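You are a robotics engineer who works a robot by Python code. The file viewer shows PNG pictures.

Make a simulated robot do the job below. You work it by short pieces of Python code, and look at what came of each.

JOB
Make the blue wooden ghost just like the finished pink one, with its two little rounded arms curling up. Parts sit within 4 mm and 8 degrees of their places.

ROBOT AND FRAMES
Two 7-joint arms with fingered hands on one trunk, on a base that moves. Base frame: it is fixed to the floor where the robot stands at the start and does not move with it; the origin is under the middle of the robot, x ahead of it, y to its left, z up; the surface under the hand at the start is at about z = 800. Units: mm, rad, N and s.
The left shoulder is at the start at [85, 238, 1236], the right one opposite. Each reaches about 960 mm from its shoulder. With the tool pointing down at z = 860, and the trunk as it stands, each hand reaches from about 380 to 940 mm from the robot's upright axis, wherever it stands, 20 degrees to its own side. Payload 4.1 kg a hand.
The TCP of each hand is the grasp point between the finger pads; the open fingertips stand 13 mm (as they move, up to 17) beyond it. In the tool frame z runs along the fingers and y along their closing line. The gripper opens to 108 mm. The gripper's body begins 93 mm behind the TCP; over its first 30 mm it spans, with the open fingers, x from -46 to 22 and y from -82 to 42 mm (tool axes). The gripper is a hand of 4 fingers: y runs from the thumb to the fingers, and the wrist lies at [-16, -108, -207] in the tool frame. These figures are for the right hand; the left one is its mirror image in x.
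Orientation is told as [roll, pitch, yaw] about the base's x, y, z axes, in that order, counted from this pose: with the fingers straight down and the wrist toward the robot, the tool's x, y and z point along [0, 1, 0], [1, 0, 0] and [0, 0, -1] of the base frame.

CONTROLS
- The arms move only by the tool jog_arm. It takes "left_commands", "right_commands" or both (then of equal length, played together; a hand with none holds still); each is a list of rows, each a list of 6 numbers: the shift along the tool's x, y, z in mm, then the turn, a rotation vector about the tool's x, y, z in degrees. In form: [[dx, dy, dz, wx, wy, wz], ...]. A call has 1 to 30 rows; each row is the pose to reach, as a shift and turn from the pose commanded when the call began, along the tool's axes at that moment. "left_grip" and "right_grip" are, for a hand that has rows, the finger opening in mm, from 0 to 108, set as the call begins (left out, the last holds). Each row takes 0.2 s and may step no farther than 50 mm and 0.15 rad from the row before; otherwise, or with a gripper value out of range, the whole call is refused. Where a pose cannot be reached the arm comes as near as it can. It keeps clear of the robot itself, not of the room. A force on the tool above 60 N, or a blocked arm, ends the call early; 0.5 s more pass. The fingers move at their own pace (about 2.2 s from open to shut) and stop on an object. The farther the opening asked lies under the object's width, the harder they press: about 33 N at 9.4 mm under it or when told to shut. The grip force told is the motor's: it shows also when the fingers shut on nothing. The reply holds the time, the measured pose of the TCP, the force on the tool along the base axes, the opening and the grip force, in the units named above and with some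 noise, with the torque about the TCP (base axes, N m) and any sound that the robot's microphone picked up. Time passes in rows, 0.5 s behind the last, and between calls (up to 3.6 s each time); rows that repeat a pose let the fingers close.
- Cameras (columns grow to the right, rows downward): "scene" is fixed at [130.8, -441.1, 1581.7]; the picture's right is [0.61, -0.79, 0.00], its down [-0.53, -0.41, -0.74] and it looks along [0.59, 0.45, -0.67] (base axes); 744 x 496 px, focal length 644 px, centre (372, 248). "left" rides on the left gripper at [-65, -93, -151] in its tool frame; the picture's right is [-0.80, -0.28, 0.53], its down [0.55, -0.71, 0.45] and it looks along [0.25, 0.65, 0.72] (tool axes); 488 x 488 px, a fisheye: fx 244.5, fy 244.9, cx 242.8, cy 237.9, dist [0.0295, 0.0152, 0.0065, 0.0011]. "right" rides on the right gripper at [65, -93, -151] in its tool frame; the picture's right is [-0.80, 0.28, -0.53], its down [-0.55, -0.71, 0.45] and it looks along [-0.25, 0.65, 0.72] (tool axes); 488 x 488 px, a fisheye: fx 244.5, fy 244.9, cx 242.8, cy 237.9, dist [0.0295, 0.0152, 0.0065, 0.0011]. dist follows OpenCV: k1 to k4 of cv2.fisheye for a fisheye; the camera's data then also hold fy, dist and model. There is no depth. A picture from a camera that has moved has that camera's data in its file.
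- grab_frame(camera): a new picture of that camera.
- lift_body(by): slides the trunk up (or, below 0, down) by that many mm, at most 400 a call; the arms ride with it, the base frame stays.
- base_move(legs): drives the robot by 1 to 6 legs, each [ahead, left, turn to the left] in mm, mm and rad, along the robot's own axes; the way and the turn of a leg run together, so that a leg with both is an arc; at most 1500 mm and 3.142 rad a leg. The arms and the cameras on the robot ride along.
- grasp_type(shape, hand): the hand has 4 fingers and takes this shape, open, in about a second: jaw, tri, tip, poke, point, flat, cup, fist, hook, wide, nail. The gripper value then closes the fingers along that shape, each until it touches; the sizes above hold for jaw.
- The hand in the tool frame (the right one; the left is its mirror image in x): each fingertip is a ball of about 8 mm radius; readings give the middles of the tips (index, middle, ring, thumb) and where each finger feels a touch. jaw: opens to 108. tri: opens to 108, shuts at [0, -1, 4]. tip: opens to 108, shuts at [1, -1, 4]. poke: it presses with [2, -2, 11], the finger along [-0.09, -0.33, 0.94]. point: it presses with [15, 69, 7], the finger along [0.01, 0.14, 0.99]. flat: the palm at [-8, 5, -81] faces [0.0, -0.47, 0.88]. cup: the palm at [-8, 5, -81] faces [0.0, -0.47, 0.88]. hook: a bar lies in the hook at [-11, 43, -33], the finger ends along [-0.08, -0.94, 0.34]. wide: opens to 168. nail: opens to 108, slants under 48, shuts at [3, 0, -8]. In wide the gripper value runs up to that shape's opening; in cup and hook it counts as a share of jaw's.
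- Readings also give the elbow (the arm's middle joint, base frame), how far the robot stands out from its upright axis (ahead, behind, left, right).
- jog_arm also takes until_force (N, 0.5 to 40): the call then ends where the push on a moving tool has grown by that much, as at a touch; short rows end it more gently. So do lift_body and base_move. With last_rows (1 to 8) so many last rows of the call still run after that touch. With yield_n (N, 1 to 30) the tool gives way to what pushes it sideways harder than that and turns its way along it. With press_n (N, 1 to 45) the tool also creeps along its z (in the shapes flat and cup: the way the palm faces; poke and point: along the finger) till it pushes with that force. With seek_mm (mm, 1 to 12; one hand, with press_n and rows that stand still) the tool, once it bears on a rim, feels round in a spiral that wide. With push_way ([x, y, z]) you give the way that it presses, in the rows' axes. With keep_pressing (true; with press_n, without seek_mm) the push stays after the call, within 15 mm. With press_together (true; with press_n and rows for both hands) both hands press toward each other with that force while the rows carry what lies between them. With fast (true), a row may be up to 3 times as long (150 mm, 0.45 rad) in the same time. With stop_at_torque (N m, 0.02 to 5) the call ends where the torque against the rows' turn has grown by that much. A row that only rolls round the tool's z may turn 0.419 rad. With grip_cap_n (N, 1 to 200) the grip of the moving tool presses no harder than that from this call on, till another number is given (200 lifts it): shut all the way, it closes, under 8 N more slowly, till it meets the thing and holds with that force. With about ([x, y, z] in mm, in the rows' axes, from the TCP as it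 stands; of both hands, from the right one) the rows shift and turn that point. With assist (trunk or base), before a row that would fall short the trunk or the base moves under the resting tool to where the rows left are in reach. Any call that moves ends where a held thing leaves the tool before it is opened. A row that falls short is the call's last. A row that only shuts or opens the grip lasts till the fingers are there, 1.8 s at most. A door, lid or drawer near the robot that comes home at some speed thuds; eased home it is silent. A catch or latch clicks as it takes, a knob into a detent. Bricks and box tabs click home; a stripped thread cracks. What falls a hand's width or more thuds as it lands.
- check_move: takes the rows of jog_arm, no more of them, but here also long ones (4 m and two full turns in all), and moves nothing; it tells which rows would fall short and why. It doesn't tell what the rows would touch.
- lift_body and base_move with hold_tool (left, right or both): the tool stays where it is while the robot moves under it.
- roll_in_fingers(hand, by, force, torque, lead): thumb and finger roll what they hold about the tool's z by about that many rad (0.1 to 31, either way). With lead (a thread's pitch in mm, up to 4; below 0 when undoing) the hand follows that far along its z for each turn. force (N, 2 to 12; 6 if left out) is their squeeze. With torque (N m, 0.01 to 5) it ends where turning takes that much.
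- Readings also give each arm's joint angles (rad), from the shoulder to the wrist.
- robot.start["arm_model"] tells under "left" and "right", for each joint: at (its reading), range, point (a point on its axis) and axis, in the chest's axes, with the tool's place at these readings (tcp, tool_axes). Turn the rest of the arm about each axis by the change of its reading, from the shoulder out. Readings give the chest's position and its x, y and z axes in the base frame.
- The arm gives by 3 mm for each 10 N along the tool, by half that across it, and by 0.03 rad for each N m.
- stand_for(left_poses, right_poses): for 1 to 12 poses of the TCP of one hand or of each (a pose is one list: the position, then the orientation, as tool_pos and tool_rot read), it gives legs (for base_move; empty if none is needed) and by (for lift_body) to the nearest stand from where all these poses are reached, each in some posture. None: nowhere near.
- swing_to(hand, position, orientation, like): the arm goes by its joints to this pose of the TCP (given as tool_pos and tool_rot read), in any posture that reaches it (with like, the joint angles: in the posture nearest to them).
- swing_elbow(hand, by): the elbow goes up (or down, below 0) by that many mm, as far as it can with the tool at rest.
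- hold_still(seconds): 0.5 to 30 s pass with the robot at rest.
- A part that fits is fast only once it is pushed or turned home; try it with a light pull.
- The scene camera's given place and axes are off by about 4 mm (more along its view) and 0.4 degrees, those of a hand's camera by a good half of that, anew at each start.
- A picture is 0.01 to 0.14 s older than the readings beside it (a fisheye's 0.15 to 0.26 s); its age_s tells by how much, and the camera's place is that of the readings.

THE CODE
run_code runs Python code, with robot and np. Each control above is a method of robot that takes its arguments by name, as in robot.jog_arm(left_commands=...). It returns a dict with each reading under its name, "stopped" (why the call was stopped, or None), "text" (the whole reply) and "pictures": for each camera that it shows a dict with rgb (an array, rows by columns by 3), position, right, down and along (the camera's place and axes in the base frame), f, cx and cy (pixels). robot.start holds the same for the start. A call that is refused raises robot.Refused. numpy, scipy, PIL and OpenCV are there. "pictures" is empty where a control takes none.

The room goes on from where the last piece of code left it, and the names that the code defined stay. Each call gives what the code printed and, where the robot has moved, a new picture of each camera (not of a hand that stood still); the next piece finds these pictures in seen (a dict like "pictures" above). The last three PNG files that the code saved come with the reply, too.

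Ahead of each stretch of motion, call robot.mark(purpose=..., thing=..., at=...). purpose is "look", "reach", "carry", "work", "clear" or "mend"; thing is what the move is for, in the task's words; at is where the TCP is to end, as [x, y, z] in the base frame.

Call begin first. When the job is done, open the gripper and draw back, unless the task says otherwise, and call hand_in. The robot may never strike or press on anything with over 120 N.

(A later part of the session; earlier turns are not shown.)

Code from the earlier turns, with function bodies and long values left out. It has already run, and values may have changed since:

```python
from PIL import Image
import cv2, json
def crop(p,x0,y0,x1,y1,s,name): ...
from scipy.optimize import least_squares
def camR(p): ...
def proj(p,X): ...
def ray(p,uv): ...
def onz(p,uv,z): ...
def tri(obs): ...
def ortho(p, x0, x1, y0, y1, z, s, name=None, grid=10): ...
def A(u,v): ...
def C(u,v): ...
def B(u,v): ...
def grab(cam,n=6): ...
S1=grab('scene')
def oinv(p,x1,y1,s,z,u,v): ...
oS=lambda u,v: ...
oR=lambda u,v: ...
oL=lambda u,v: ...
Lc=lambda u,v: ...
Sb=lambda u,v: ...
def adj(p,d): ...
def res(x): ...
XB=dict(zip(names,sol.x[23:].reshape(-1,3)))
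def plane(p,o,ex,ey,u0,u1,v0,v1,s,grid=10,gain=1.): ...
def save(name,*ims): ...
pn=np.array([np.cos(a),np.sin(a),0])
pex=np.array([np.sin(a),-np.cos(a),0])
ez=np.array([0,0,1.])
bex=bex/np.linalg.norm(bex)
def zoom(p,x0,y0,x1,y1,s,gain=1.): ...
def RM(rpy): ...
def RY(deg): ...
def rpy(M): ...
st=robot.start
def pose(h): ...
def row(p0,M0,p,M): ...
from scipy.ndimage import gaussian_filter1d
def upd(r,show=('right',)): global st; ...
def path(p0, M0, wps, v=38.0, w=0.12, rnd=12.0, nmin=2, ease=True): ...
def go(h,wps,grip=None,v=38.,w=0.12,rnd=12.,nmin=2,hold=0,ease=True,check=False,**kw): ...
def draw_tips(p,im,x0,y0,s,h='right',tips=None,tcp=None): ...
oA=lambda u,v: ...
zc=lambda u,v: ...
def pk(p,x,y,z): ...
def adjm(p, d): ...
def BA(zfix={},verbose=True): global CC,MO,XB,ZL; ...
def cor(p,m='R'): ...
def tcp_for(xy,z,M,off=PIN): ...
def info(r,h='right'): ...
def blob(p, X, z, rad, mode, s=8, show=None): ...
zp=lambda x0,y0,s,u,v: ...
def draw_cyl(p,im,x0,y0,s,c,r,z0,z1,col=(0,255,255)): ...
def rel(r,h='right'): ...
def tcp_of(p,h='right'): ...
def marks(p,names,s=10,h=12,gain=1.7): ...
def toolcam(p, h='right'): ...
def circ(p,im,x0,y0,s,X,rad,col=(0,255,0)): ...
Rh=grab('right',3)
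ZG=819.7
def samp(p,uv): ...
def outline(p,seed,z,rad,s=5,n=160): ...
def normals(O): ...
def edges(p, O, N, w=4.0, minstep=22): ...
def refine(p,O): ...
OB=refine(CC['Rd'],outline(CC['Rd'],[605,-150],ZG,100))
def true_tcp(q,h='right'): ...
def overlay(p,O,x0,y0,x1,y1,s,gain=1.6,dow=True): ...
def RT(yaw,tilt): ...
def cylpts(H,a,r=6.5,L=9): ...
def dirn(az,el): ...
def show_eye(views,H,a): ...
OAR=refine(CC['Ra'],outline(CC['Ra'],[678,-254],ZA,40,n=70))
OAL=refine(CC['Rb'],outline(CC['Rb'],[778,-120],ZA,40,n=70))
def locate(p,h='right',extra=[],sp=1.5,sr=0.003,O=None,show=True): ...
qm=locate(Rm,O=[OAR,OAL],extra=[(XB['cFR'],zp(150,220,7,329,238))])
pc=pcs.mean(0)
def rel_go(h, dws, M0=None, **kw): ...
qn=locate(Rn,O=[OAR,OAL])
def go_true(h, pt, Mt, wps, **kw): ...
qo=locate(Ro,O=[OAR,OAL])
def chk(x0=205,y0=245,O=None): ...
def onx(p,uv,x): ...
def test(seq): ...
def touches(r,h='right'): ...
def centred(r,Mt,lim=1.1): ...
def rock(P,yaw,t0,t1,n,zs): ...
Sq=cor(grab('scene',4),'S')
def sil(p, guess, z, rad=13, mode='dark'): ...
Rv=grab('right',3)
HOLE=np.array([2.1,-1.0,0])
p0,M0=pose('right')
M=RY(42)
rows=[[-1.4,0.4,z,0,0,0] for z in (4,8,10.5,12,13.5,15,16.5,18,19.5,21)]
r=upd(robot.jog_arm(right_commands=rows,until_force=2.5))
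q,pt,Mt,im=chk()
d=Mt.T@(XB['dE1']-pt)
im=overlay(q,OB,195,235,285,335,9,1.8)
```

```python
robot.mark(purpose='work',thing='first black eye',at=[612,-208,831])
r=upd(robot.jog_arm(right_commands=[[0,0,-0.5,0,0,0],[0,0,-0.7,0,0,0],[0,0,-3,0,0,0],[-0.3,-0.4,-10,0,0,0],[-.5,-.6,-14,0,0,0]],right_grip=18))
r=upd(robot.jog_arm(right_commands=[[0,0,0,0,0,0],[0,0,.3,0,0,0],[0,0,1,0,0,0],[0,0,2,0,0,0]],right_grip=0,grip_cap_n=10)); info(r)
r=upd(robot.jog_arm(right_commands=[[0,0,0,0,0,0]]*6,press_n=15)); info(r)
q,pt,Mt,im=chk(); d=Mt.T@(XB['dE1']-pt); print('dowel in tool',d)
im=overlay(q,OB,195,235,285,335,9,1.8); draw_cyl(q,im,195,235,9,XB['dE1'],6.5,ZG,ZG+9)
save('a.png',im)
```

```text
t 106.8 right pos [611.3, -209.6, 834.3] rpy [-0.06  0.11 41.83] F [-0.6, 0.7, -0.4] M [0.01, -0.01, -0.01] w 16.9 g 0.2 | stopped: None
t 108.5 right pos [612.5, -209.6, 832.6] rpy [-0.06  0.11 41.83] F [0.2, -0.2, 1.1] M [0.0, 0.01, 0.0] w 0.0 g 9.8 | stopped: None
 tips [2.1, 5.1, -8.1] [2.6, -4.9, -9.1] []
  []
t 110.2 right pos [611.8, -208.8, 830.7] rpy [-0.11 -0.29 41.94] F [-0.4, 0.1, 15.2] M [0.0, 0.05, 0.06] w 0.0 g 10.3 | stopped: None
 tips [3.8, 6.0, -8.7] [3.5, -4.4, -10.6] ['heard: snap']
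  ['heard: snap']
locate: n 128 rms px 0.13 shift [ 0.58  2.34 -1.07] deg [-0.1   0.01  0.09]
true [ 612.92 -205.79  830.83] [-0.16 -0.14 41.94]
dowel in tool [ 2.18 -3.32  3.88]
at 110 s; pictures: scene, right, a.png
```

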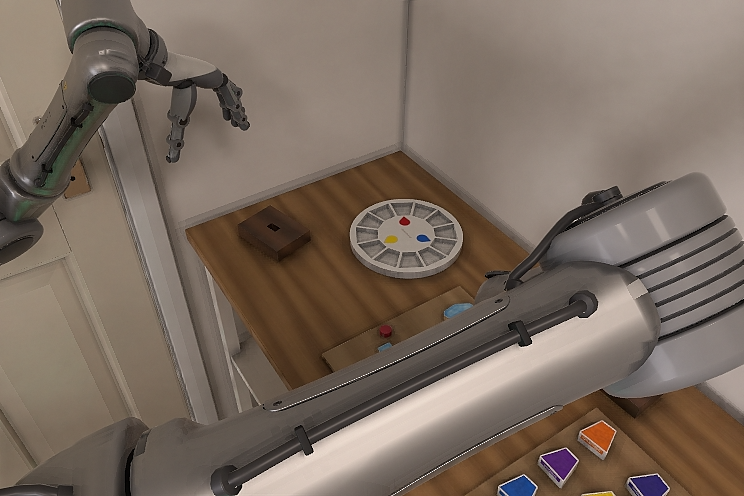

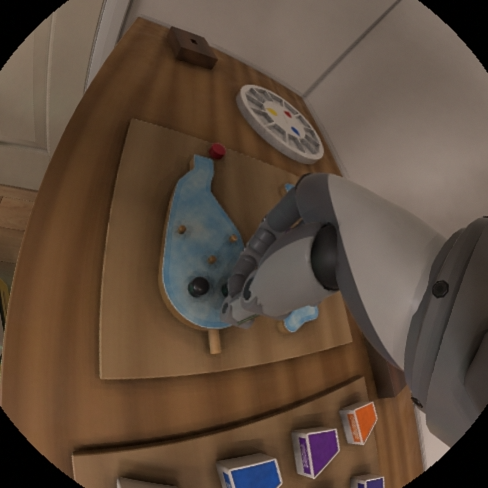

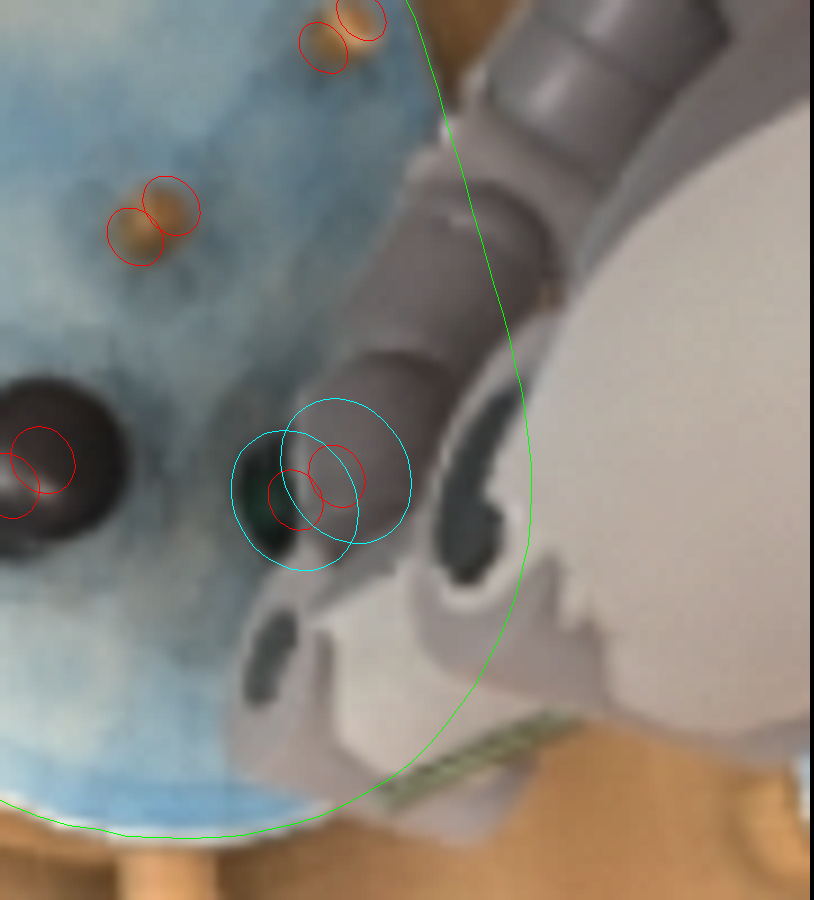

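```python
robot.mark(purpose='reach',thing='red nose',at=[674,-53,809])
p0,M0=pose('right'); M=RY(-15); HOLE=np.array([2.4,-0.5,0])
wps=[(p0+[0,5,24],M0),([640,-110,858],RY(10)),(tcp_for(XB['nose'],834,M,HOLE),M)]
go('right',wps,check=True)
r=go('right',wps,grip=29,hold=1); info(r)
Rw=grab('right',2); Rw=grab('right',4); q=locate(Rw); pt,Mt=true_tcp(q); print(pt,np.degrees(rpy(Mt)))
sh=[]; uv,W,dd=blob(q,XB['nose'],813,18,'red',show=sh); print(W,dd,Mt.T@(W-pt))
im=zoom(Rw,195,245,275,335,10,2.0); draw_cyl(q,im,195,245,10,W,9,807.7,817)
save('a.png',im,*sh)
```

```text
11 every row is in reach
right fingertips at the last pose, as now bent (base frame): [[681.0, -53.0, 836.0], [669.0, -63.0, 890.0], [663.0, -80.0, 898.0], [670.0, -51.0, 837.0]]
t 113.1 right pos [674.1, -56.4, 827.0] rpy [ -0.23   0.34 -14.84] F [-0.3, 0.3, -0.4] M [-0.01, -0.01, 0.01] w 28.6 g 0.0 | stopped: None
 tips [1.8, 21.5, -7.1] [-0.3, -23.3, -8.6] []
  []
locate: n 131 rms px 0.09 shift [-0.61  2.19 -0.01] deg [-0.03  0.04  0.06]
[674.18 -53.08 826.77] [ -0.14   0.29 -14.72]
[674.94 -49.82 813.  ] 21.215563302628173 [ 3.37 -0.02 13.76]
at 113 s; pictures: scene, right, a.png
```

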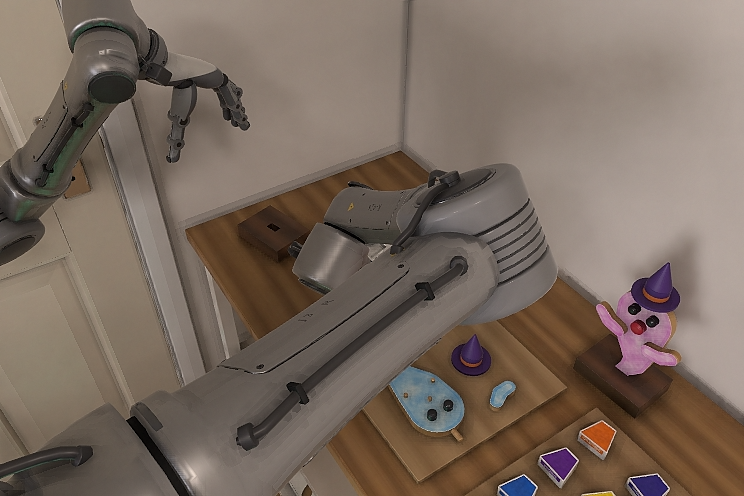

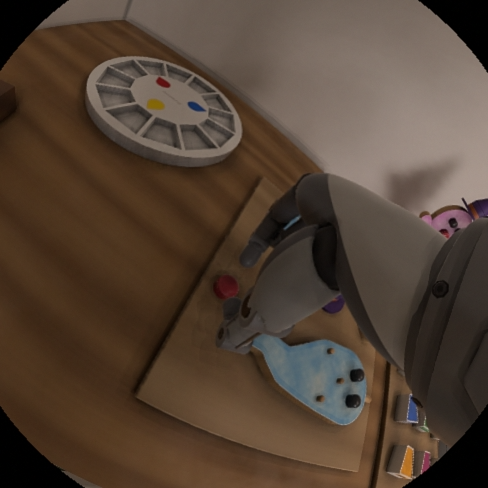

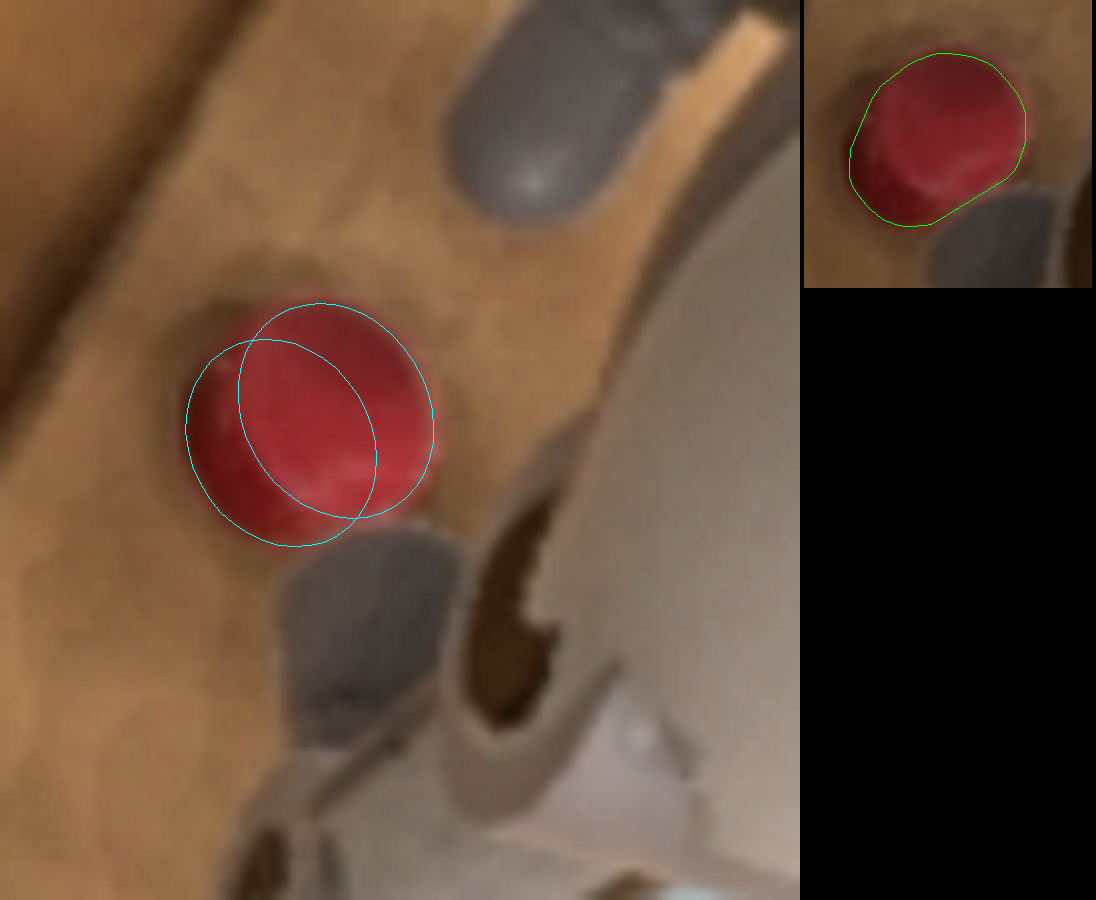

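```python
r=upd(robot.jog_arm(right_commands=[[0.6,0.2,6,0,0,0],[1,.3,12,0,0,0],[1,.3,16,0,0,0]]))
r=upd(robot.jog_arm(right_commands=[[0,0,1,0,0,0]]*5,press_n=3)); info(r)
Rw2=grab('right',2); Rw2=grab('right',4); q=locate(Rw2); pt,Mt=true_tcp(q); print(pt,Mt.T@(W-pt))
im=zoom(Rw2,195,245,275,335,10,2.0); draw_cyl(toolcam(q),im,195,245,10,[2.4,-.3],9,1,-8.3); save('a.png',im)
```

```text
t 114.8 right pos [674.3, -55.1, 812.7] rpy [ -0.34   0.34 -15.3 ] F [0.3, 0.4, 0.6] M [0.02, 0.05, 0.04] w 28.6 g 0.0 | stopped: None
t 116.3 right pos [675.0, -54.8, 809.4] rpy [ -0.23   0.23 -15.3 ] F [1.2, 1.3, 3.9] M [0.01, -0.06, 0.01] w 28.5 g 0.1 | stopped: None
 tips [0.2, 21.0, -8.3] [-0.3, -23.3, -8.6] ['right_touch: [[4.8, 18.7, 1.3], -, -, -]']
  []
locate: n 136 rms px 0.1 shift [ 0.4   3.15 -0.34] deg [0.01 0.01 0.07]
[674.97 -51.77 809.26] [ 1.87 -0.55 -3.74]
at 116 s; pictures: scene, right, a.png
```

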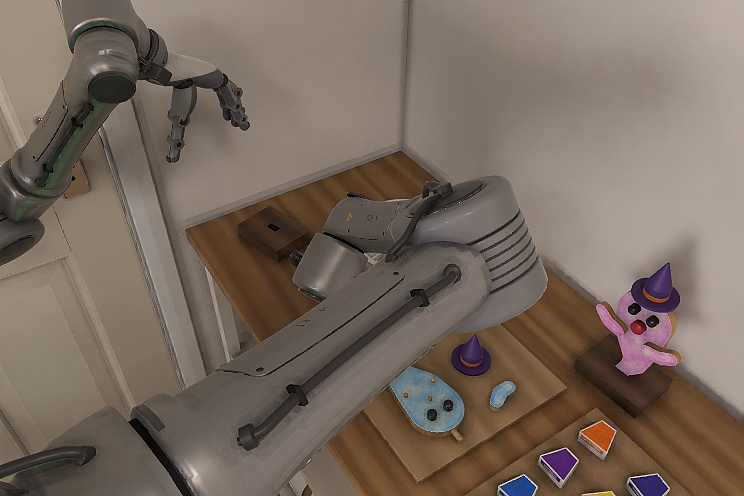

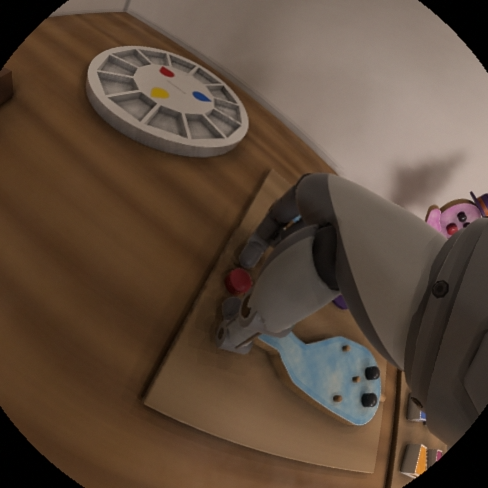

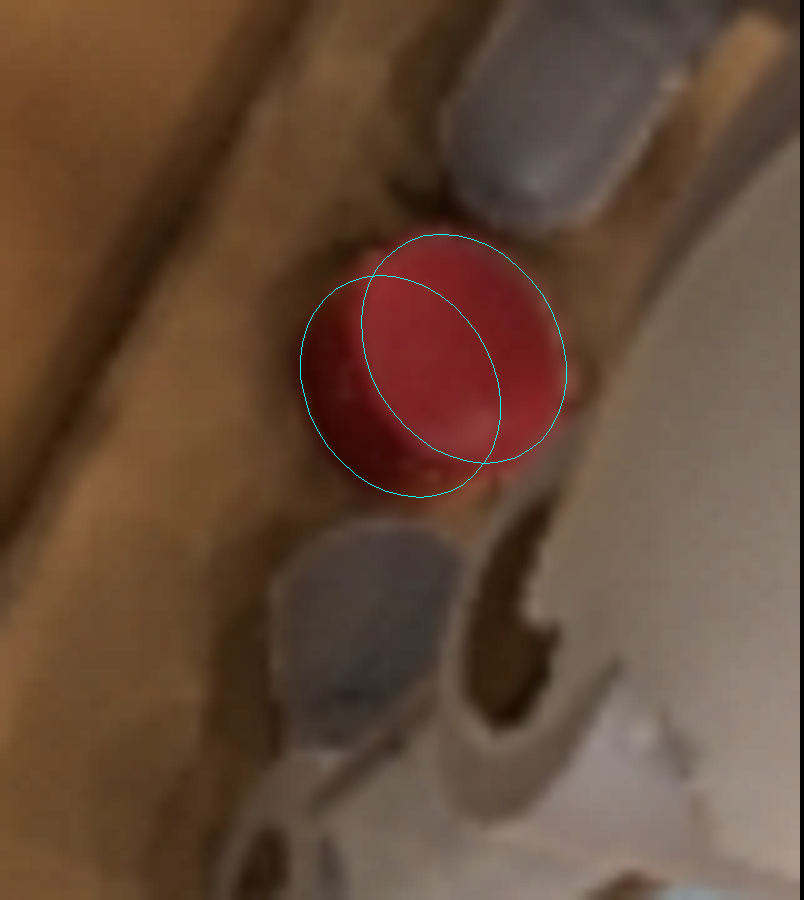

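```python
r=upd(robot.jog_arm(right_commands=[[0,0,0,0,0,0]]*8,right_grip=0,grip_cap_n=5,press_n=3)); info(r)
robot.mark(purpose='carry',thing='red nose',at=[604,-181,821])
r=upd(robot.jog_arm(right_commands=[[0,0,-z,0,0,0] for z in (3,9)])); info(r); ok=centred(r,Mt,1.5); print(ok)
if ok:
    HOLE=np.array([2.2,-.8,0]); p0,M0=pose('right'); M=RY(-17)
    r=go('right',[(p0+[-3,-4,27],M),([625,-140,848],M),(tcp_for(XB['dN'],841,M,HOLE)+[0,-3,0],M)],v=32,hold=1); info(r)
q,pt,Mt,im=chk(); d=Mt.T@(XB['dN']-pt); print('dowel in tool',d)
im=overlay(q,OB,195,235,285,335,9,1.8); draw_cyl(toolcam(q),im,195,235,9,HOLE,9,.8,-8.5)
save('a.png',im,zoom(q,205,245,275,325,11,2.2))
```

```text
t 118.6 right pos [675.4, -54.8, 808.6] rpy [ -0.34   0.34 -15.3 ] F [-0.2, -0.8, 2.8] M [0.03, -0.06, 0.0] w 15.8 g 5.3 | stopped: None
 tips [1.3, 16.2, -7.6] [1.3, -15.0, -8.5] ['right_touch: [[4.6, 10.3, -5.2], -, -, [0.9, -8.3, -9.0]]']
  []
t 119.5 right pos [674.5, -54.6, 816.4] rpy [ -0.34   0.34 -15.3 ] F [-0.1, -0.1, 0.0] M [0.02, 0.01, -0.01] w 15.5 g 5.2 | stopped: None
 tips [1.3, 16.2, -7.6] [1.3, -15.0, -8.5] ['right_touch: [[1.2, 10.2, -8.0], -, -, [0.6, -8.1, -8.9]]']
  []
contact offset (base axes) [-0.1  -0.39  0.4 ]
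True
t 121.6 right pos [604.5, -186.8, 840.7] rpy [  0.4   -0.06 -16.56] F [0.5, -0.8, -0.1] M [-0.01, -0.01, 0.0] w 15.1 g 4.9 | stopped: None
 tips [3.2, 16.3, -8.1] [1.3, -15.0, -8.5] ['right_touch: [[2.2, 10.5, -7.8], -, -, [1.6, -7.9, -7.5]]']
  []
locate: n 130 rms px 0.12 shift [-0.17  2.91  0.74] deg [-0.01  0.03  0.17]
true [ 604.1  -184.17  841.18] [  0.45  -0.02 -16.44]
dowel in tool [ 4.56 -1.34 14.2 ]
at 122 s; pictures: scene, right, a.png
```

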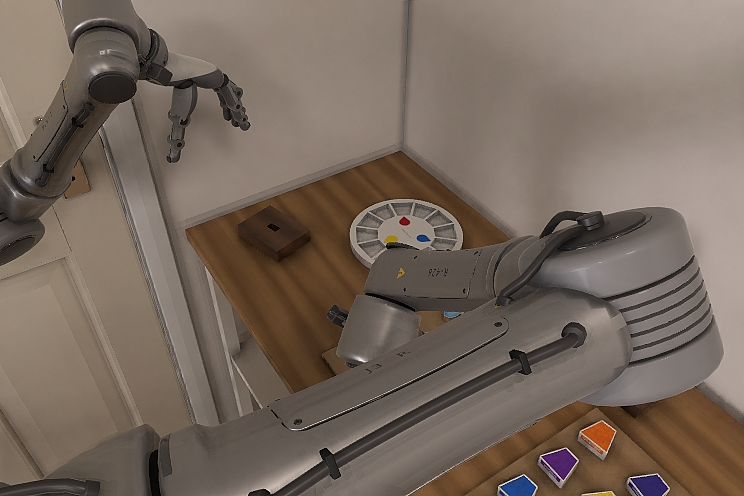

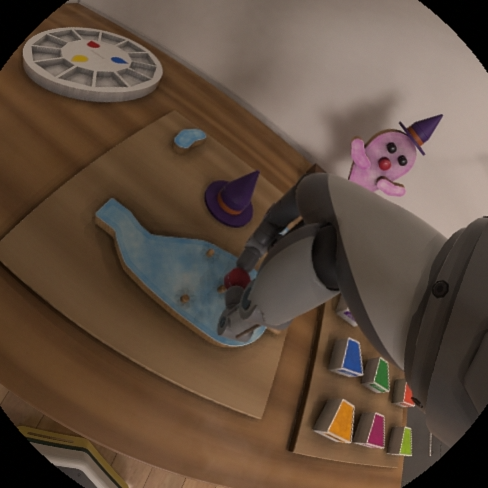

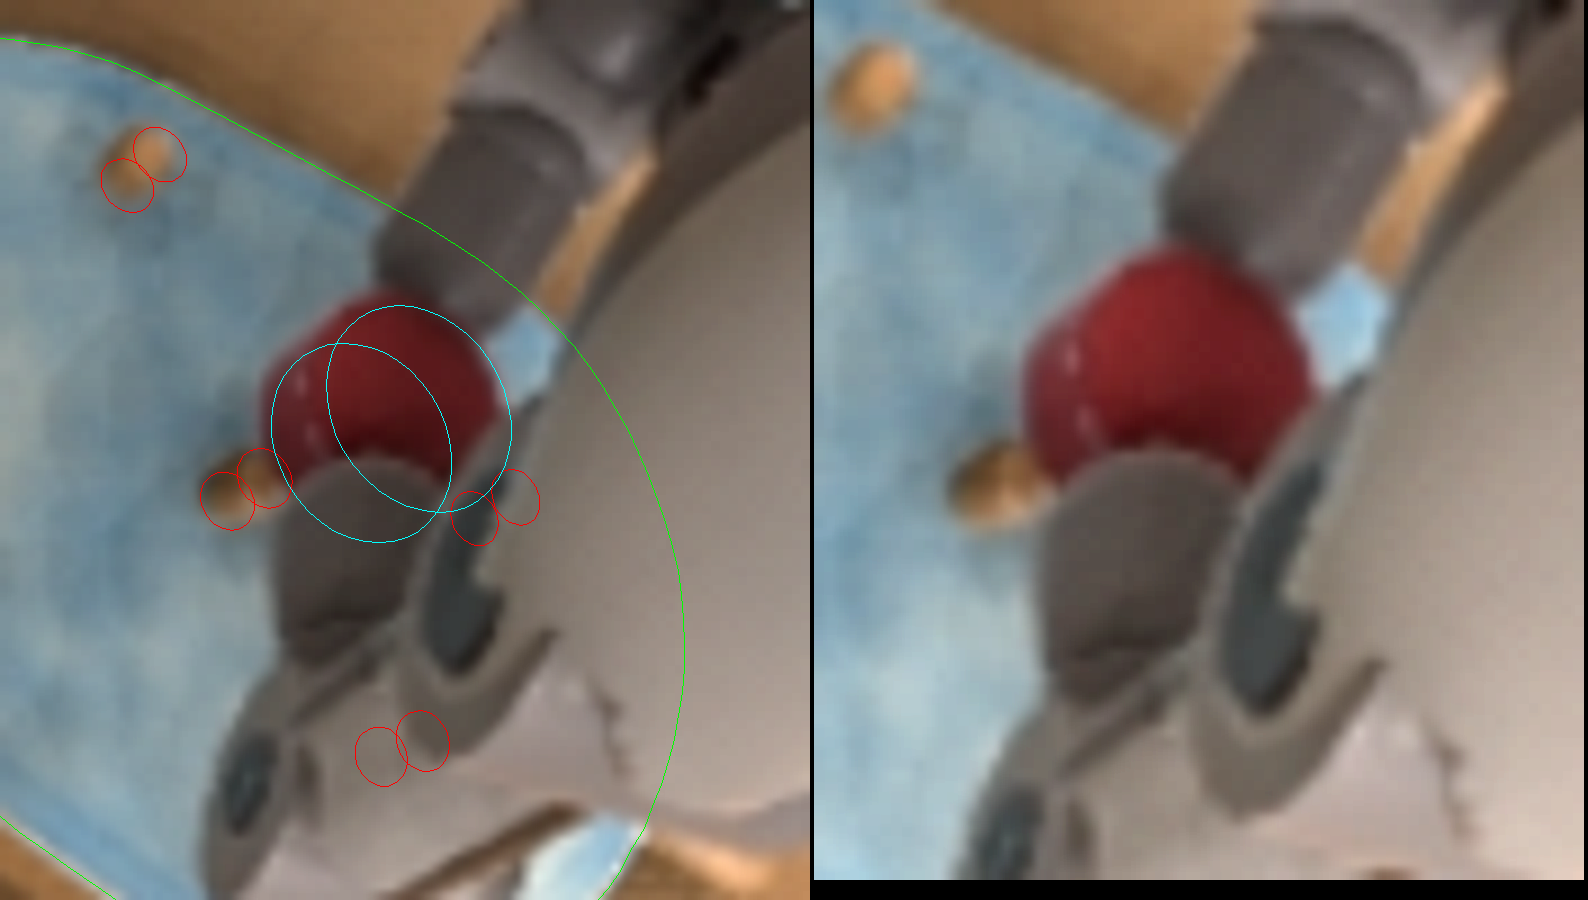

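```python
rows=[[1.0,-1.2,z,0,0,0] for z in (4,9,12,14,15.5,17,18.5,20,21.5,23)]
r=upd(robot.jog_arm(right_commands=rows,until_force=2.5)); info(r)
q,pt,Mt,im=chk(); d=Mt.T@(XB['dN']-pt); print('dowel in tool',d)
im=overlay(q,OB,195,235,285,335,9,1.8); draw_cyl(q,im,195,235,9,XB['dN'],9,ZG,ZG+9.3)
save('a.png',im)
```

```text
t 124.2 right pos [605.8, -184.4, 821.1] rpy [  0.29  -0.11 -16.62] F [0.0, -1.4, 1.9] M [0.02, -0.03, -0.02] w 15.5 g 4.9 | stopped: stopped in row 10 (right hand): the force on the tool changed by as much as was asked; the commanded pose now lies on the row's line, as far along as the tool got
 tips [3.2, 16.3, -8.1] [1.3, -15.0, -8.5] ['right_touch: [[3.2, 10.6, -5.4], -, -, [2.5, -7.9, -8.5]]']
  ["stopped in row 10 (right hand): the force on the tool changed by as much as was asked; the commanded pose now lies on the row's line, as far along as the tool got"]
locate: n 113 rms px 0.12 shift [ 1.11  1.94 -1.09] deg [0.05 0.01 0.03]
true [ 604.57 -182.57  820.83] [  0.4   -0.04 -16.59]
dowel in tool [ 3.04 -1.33 -6.17]
at 124 s; pictures: scene, right, a.png
```

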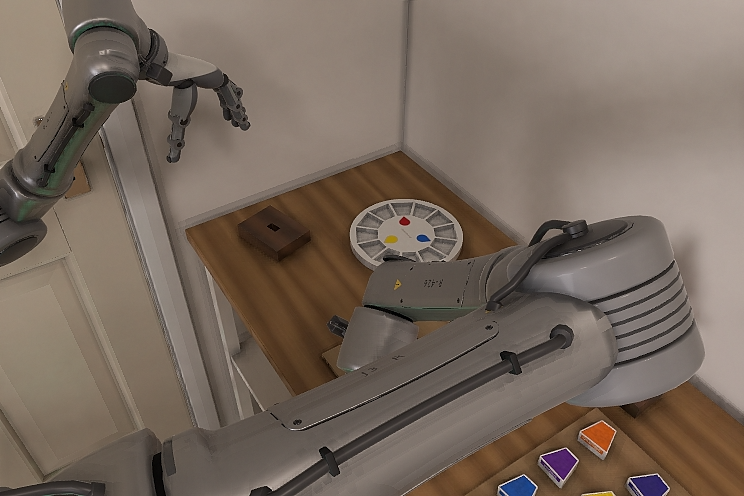

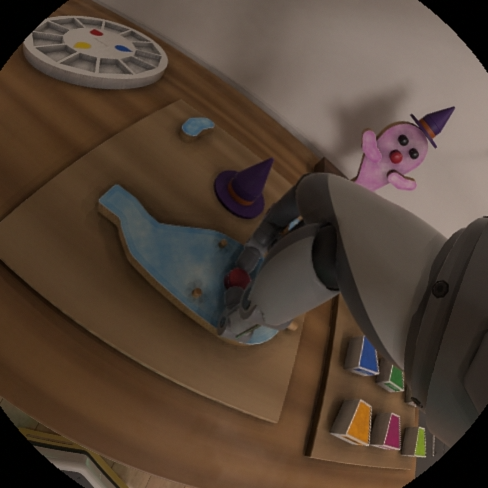

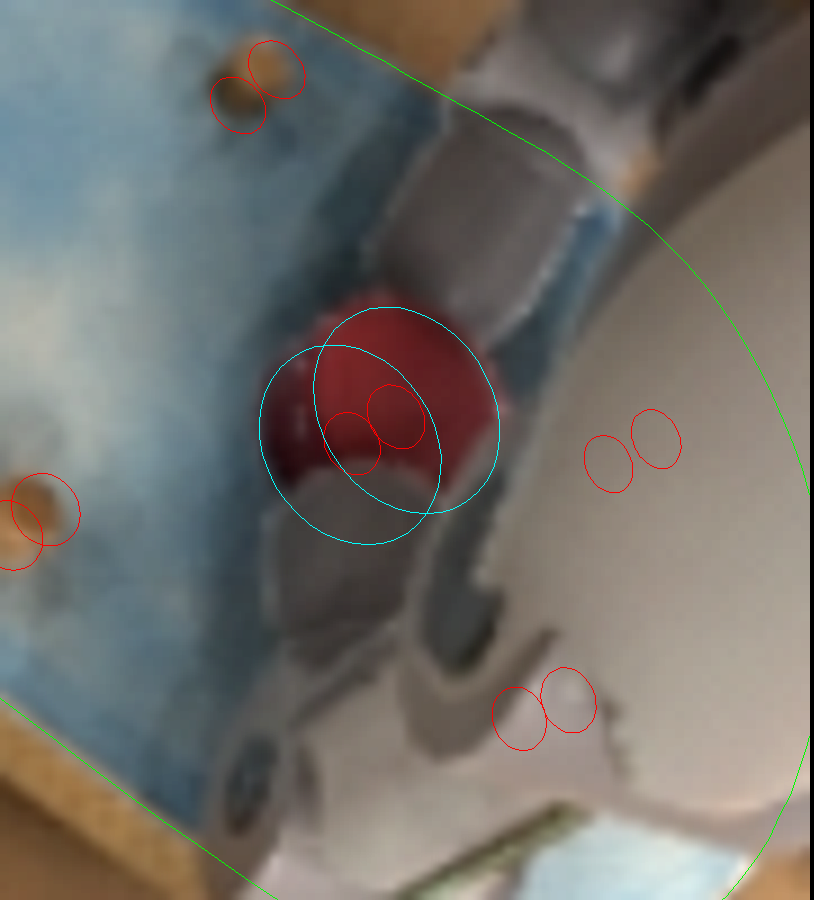

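```python
robot.mark(purpose='work',thing='red nose',at=[605,-184,831])
r=upd(robot.jog_arm(right_commands=[[0,0,-0.5,0,0,0],[0,0,-0.7,0,0,0],[0,0,-3,0,0,0],[0,-0.2,-10,0,0,0],[0,-.4,-14,0,0,0]],right_grip=22))
r=upd(robot.jog_arm(right_commands=[[0,0,0,0,0,0],[0,0,.3,0,0,0],[0,0,1,0,0,0],[0,0,2,0,0,0]],right_grip=0,grip_cap_n=10)); info(r)
r=upd(robot.jog_arm(right_commands=[[0,0,0,0,0,0]]*6,press_n=15)); info(r)
q,pt,Mt,im=chk(); d=Mt.T@(XB['dN']-pt); print('dowel in tool',d)
# fit the loose arms' outlines onto the pink model's arms
def pink_edges(p,X,N,w):
    uv=proj(p,X); n=proj(p,X+N*.5)-uv; n/=np.linalg.norm(n,axis=1)[:,None]
    k=np.arange(-w,w+.01,.2); c=samp(p,uv[:,None]+k[None,:,None]*n[:,None]); f=(c[...,0]+c[...,2])/2-c[...,1]
    g=-gaussian_filter1d(f,3.,axis=1,order=1); j=np.argmax(g,1); i=np.arange(len(X))
    return uv+k[j][:,None]*n,n,g[i,j]
def fit_pink(p,O,u0,a0):
    # O: loose arm outline (base xy, seen from above) -> centroid (u,v) and turn on the model
    L=O[:,:2]-O[:,:2].mean(0); NL=np.cross(normals(O),ez)[:,:2]; x=np.array([u0,83.,a0,1.]); o=pc-17.5*pn
    def X3(x):
        R2=np.array([[np.cos(x[2]),-np.sin(x[2])],[np.sin(x[2]),np.cos(x[2])]]); w=x[3]*L@R2.T+x[:2]; n=NL@R2.T
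        return o+w[:,:1]*pex+w[:,1:]*ez,n[:,:1]*pex+n[:,1:]*ez,w
    for w in (4,3,2,1.5):
        X,N,_=X3(x); e,n,g=pink_edges(p,X,N,w); ok=g>0.9
        x=least_squares(lambda x:np.r_[((proj(p,X3(x)[0])-e)*n).sum(1)[ok]/.4,(x[3]-1)/.03],x,loss='cauchy').x
    return x,X3(x)
ang=np.degrees(np.arctan2(bex[1],bex[0])); out=[]
for nm,p in (('m',qm),('n',qn),('o',qo),('S',cor(S1,'S'))):
    im=plane(p,pc-17.5*pn,pex,ez,-75,75,55,115,5,gain=1.3)
    for O,u0,a0 in ((OAR,41,np.radians(-ang+8)),(OAL,-38,np.radians(-ang-5))):
        x,(X,N,w)=fit_pink(p,O,u0,a0); print(nm,x[:2],'turn',round((np.degrees(x[2])+ang+180)%360-180,1),'scale',round(x[3],3))
        cv2.polylines(im,[np.stack([(w[:,0]+75)*5,(115-w[:,1])*5],1).astype(np.int32)],True,(0,255,0),1)
    out.append(im)
Image.fromarray(np.vstack([np.hstack(out[:2]),np.hstack(out[2:])])).save('b.png')
```

```text
t 126.2 right pos [604.5, -184.0, 833.6] rpy [  0.29  -0.11 -16.62] F [-0.7, -0.1, 0.3] M [-0.02, -0.01, 0.01] w 20.2 g 0.1 | stopped: None
t 128.2 right pos [604.0, -183.7, 831.3] rpy [  0.4   -0.17 -16.56] F [0.7, -0.7, 2.0] M [-0.01, -0.03, 0.01] w 0.0 g 10.0 | stopped: None
 tips [4.4, 5.3, -7.9] [3.2, -5.6, -8.8] ['heard: snap']
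  ['heard: snap']
t 129.8 right pos [602.9, -183.9, 830.5] rpy [  0.69  -0.29 -16.67] F [0.2, -0.8, 15.8] M [0.09, -0.01, -0.03] w 0.0 g 9.7 | stopped: None
 tips [5.1, 3.8, -9.5] [3.0, -6.0, -10.3] ['right_touch: [[4.2, 0.5, -5.1], -, -, -]']
  []
locate: n 128 rms px 0.1 shift [-0.59  2.58  0.42] deg [-0.02  0.06  0.14]
true [ 603.82 -181.85  830.73] [  0.72  -0.25 -16.41]
dowel in tool [ 2.47 -0.42  3.75]
m [40.91 81.82] turn 6.4 scale 0.982
m [-37.68  81.94] turn -15.4 scale 0.979
n [41.12 82.04] turn 6.7 scale 0.981
n [-37.53  82.01] turn -15.3 scale 0.979
o [40.35 82.42] turn 6.7 scale 0.981
o [-38.15  82.37] turn -15.3 scale 0.979
S [41.39 83.26] turn 7.5 scale 0.991
S [-37.68  82.99] turn -15.1 scale 0.988
at 130 s; pictures: scene, right, b.png
```

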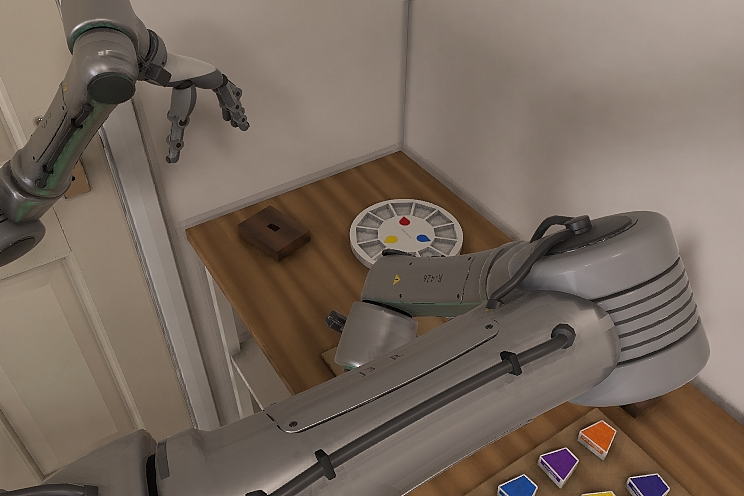

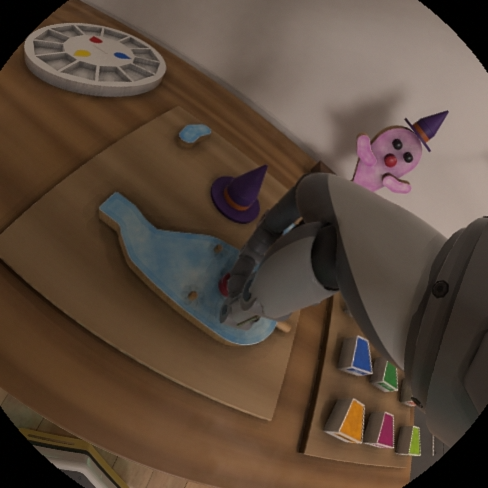

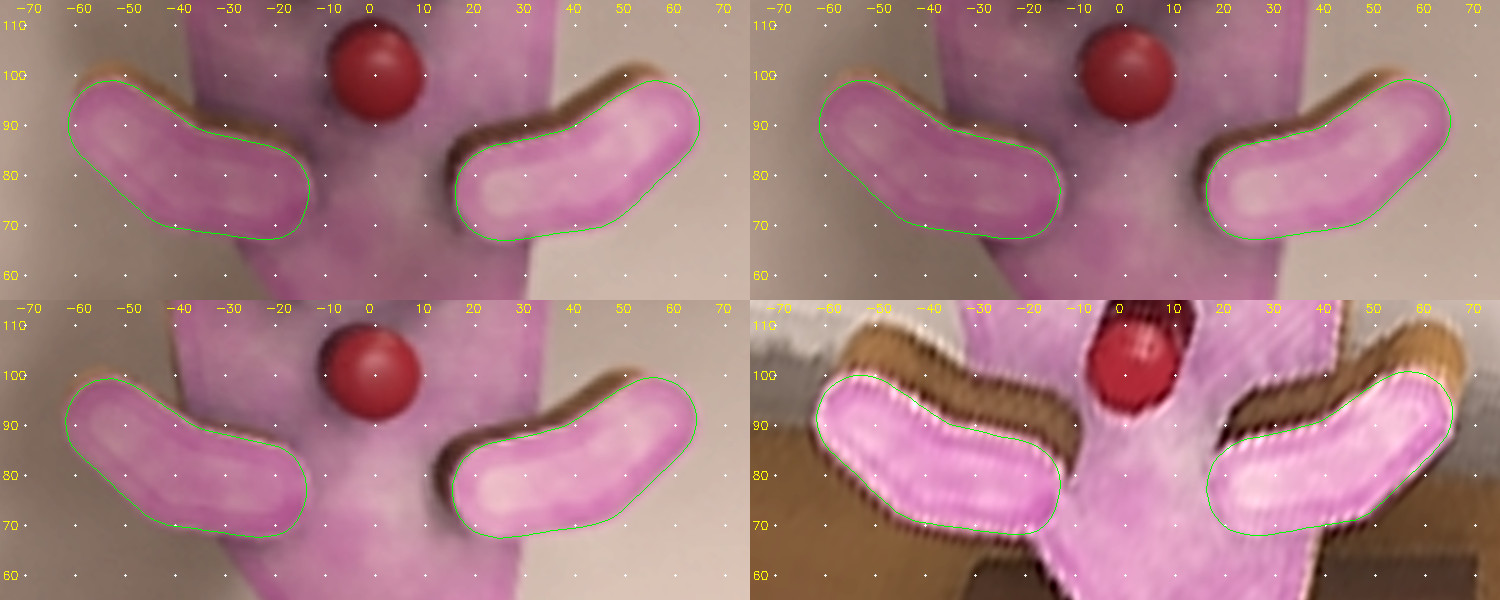

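```python
def R2(deg): a=np.radians(deg); return np.array([[np.cos(a),-np.sin(a),0],[np.sin(a),np.cos(a),0],[0,0,1]])
ang=160.57; bex=dirn(ang,0); bey=dirn(ang+90,0)
ARM={}
for nm,O,turn,sg,dw in (('R',OAR,6.7,1,'dB'),('L',OAL,-15.3,-1,'dA')):
    c=O.mean(0); h=c-R2(-turn)@(sg*15.8*bex+4.9*bey)
    seg=R2(-turn)@(sg*np.cos(np.radians(11))*bex+np.sin(np.radians(11))*bey)
    m=(O-h)@seg<0.5; cf=least_squares(lambda x:np.linalg.norm(O[m,:2]-x[:2],axis=1)-x[2],[h[0],h[1],9.5]).x
    print(nm,'hole by model',h,'root circle',cf,'seg',np.degrees(np.arctan2(seg[1],seg[0])))
    side=np.cross(ez,seg); s=(O-h)@seg; t=(O-h)@side
    for k in (1,-1):
        mm=(s>2)&(s<14)&(k*t>0); pf=np.polyfit(s[mm],t[mm],1); print('  side',np.degrees(np.arctan(pf[0])).round(1),np.polyval(pf,6).round(2))
    h[:2]=(h[:2]+cf[:2])/2
    ARM[nm]=dict(O=O,h=h,seg=seg,turn=turn,dw=dw)
T=toolcam(Rh); print('index DIP',onx(T,(255,251.7),3),'PIP',onx(T,(270,220.8),3))
p0,M0=pose('right')
test([([620,-200,860],RY(10)),([689,-256,840],RY(67)),([689,-256,809],RY(67)),([590,-152,850],RY(74)),([585,-150,821],RY(74)),([700,-110,880],RY(80)),([771,-115,809],RY(83)),([638,-168,821],RY(68))])
```

```text
R hole by model [ 692.64 -258.13  819.2 ] root circle [ 692.86 -257.37    9.72] seg 164.87
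  side 1.5 9.14
  side -1.7 -10.82
L hole by model [ 761.97 -115.16  819.2 ] root circle [ 762.27 -114.41    9.63] seg -15.130000000000017
  side 2.9 10.65
  side -2.3 -9.0
index DIP [  3.    21.91 -17.37] PIP [  3.    51.23 -26.3 ]
right hand would fall short: row 7 (row 7: joint 5 at its end (1 is at the shoulder); short by 7.0 mm and 0.0 rad; another posture of the arm reaches the last pose; with assist the robot looks for a place from which the rows are in reach)
at 130 s; pictures: scene
```

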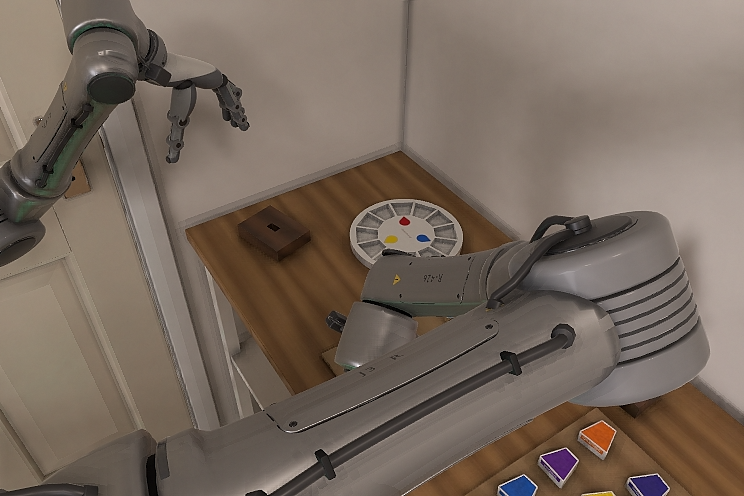

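```python
pl,Ml=np.array(robot.start['left_tool_pos']),RM(robot.start['left_tool_rot'])
def intool(p,p0,M0):
    q=dict(p); q['position']=M0.T@(p['position']-p0); q['right'],q['down'],q['along']=camR(p)@M0; return q
TS=intool(cor(S1,'S'),pl,Ml)
for n,uv,x in (('PIP',(592,403),-18),('DIP',(628,478),-17),('tip',(633,520),-9),('MCP',(490,240),-12),('midPIP',(595,322),1),('midDIP',(620,422),1)): print(n,onx(TS,zp(140,40,6,*uv),x))
TS=intool(Sq,np.array([667.13,56.46,824.33])+dirn(-39,0)*-2.4,RM(np.radians([-64.97,-.07,50.97])))
for n,uv,xs in (('tip',(612,252),(0,)),('a',(468,123),(-9,-19,-37)),('b',(357,90),(-9,-19,-37))):
    for x in xs: print(n,onx(TS,zp(290,275,16,*uv),x))
save('a.png',zoom(Rw2,225,170,325,290,9,2.2))
for nm in ARM:
    a=ARM[nm]; m=(a['O']-a['h'])@a['seg']<0.5; a['h'][:2]=least_squares(lambda x:np.linalg.norm(a['O'][m,:2]-x[:2],axis=1)-x[2],[a['h'][0],a['h'][1],9.5]).x[:2]; print(a['h'])
```

```text
PIP [-18.    43.14 -40.95]
DIP [-17.    51.61 -16.07]
tip [-9.   57.93  1.75]
MCP [-12.    25.63 -88.91]
midPIP [  1.    63.68 -47.58]
midDIP [  1.    66.84 -18.54]
tip [ 0.   19.51  3.58]
a [ -9.    25.47 -15.1 ]
a [-19.    13.72 -21.37]
a [-37.    -7.45 -32.64]
b [ -9.    27.78 -27.01]
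b [-19.    15.98 -33.09]
b [-37.    -5.25 -44.03]
[ 692.86 -257.37  819.2 ]
[ 762.24 -114.41  819.2 ]
at 130 s; pictures: a.png
```

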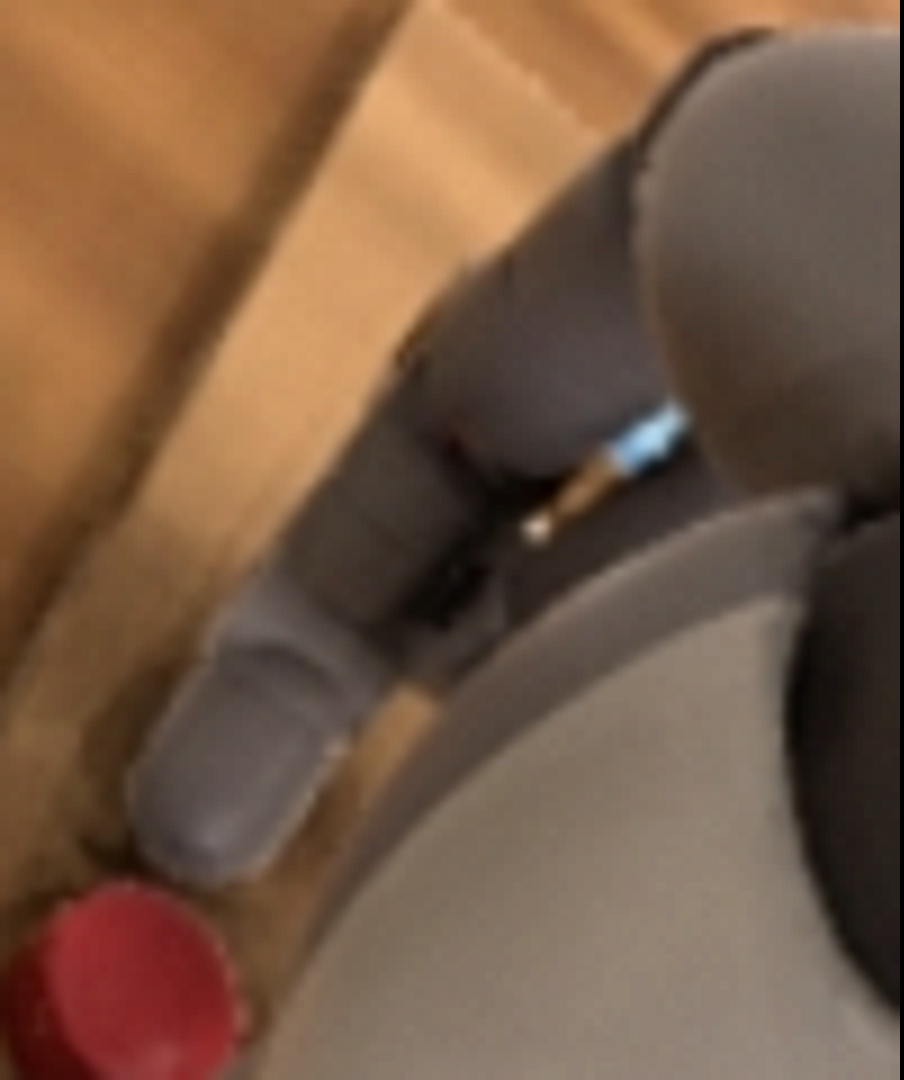

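```python
a=ARM['R']; G=a['h']+6*a['seg']; M=RY(69); HOLE=np.array([2.2,-0.6,0])
robot.mark(purpose='reach',thing='first blue arm',at=tcp_for(G,809,M,HOLE).tolist())
p0,M0=pose('right'); up=np.array([0,0,6.5])
wps=[(p0+[3,-3,24]+up,M0),(np.array([660,-242,858])+up,RY(48)),(tcp_for(G,834,M,HOLE)+up+[1,-1,0],M)]
r=go('right',wps,grip=30,hold=1); info(r); print(r['right_joint angles'])
Rx=grab('right',2); Rx=grab('right',4); q=locate(Rx,O=[OAR,OAL]); pt,Mt=true_tcp(q); print(pt,np.degrees(rpy(Mt)),Mt.T@(G-pt)); locate(Rx)
save('a.png',overlay(q,OAR,170,235,280,345,9,1.6,False))
```

```text
t 134.0 right pos [690.3, -257.3, 833.5] rpy [ 0.4   0.63 68.87] F [0.2, -0.1, -0.5] M [0.03, -0.02, 0.01] w 29.6 g 0.1 | stopped: None
 tips [0.9, 22.8, -6.4] [-0.3, -23.1, -8.3] []
  []
[1.689, 0.672, -2.545, 1.129, -2.658, -0.653, -1.845]
locate: n 79 rms px 0.16 shift [-1.4   3.05  1.11] deg [ 0.    0.03 -0.05]
[ 688.22 -254.58  834.89] [ 0.48  0.61 68.64] [ 0.5  -1.39 15.71]
locate: n 160 rms px 0.12 shift [-0.05  3.39  0.63] deg [-0.06  0.01  0.  ]
at 134 s; pictures: scene, right, a.png
```

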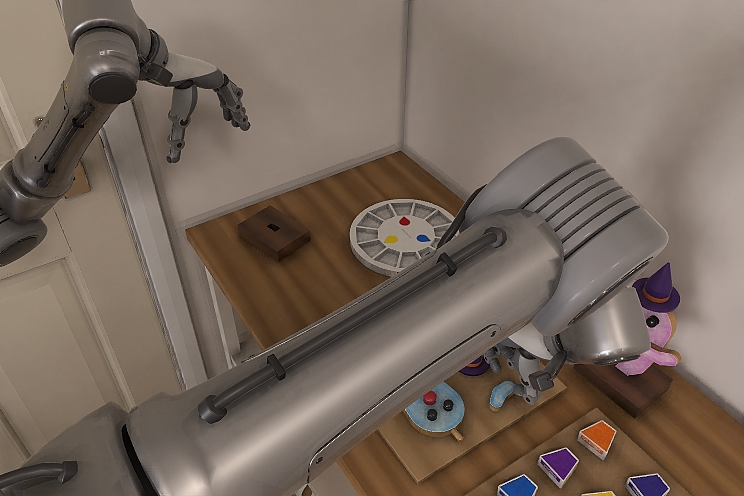

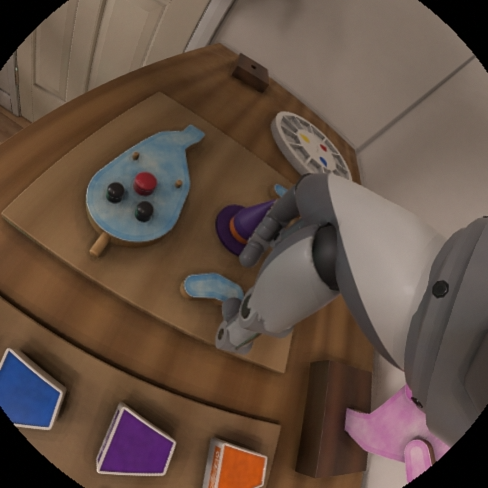

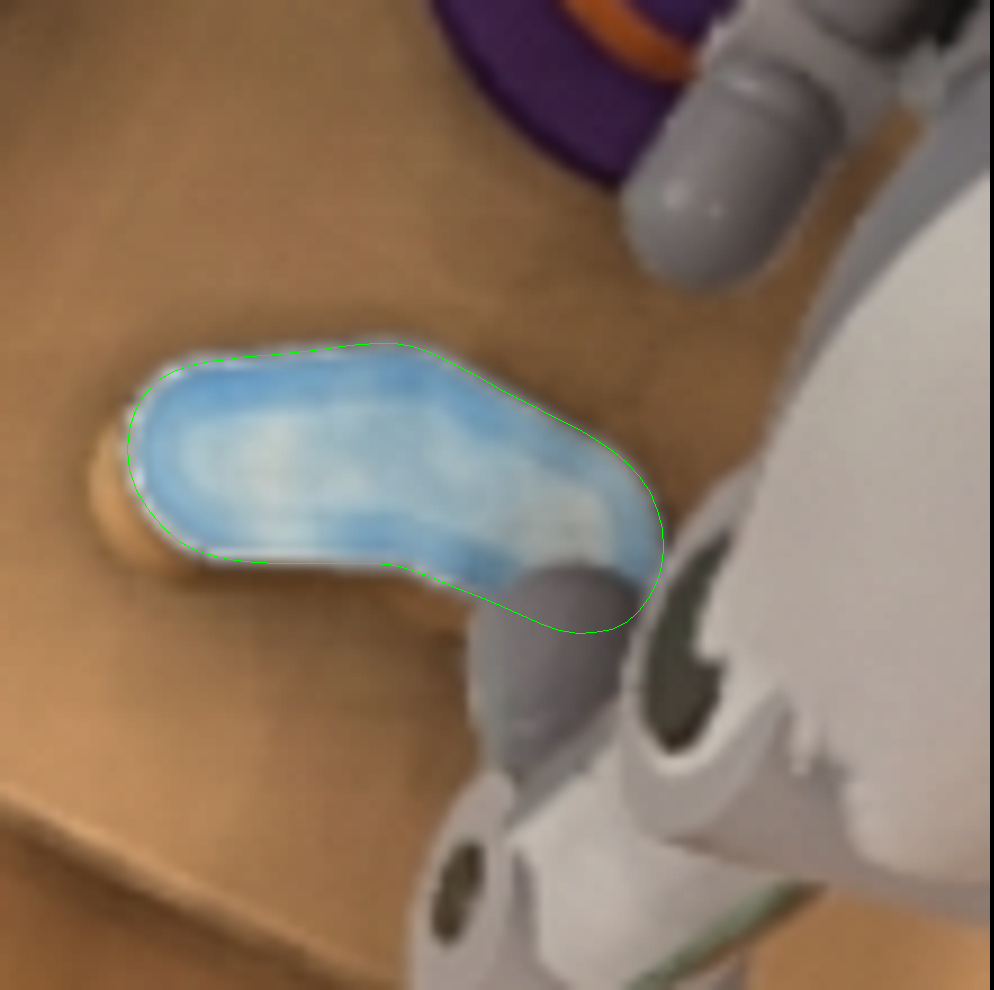

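```python
print(st['right_elbow'])
p0,M0=pose('right')
test([([689,-256,809],RY(69)),([640,-210,850],RY(72)),([585,-150,850],RY(75.7)),([585,-150,821],RY(75.7)),([600,-140,860],RY(75.7)),([700,-110,870],RY(78)),([771,-115,840],RY(78)),([771,-115,809],RY(78)),([730,-115,870],RY(75)),([638,-168,850],RY(63)),([638,-168,821],RY(63))])
```

```text
[456.6, -344.5, 1308.0]
every row is in reach
at 134 s; pictures: scene
```

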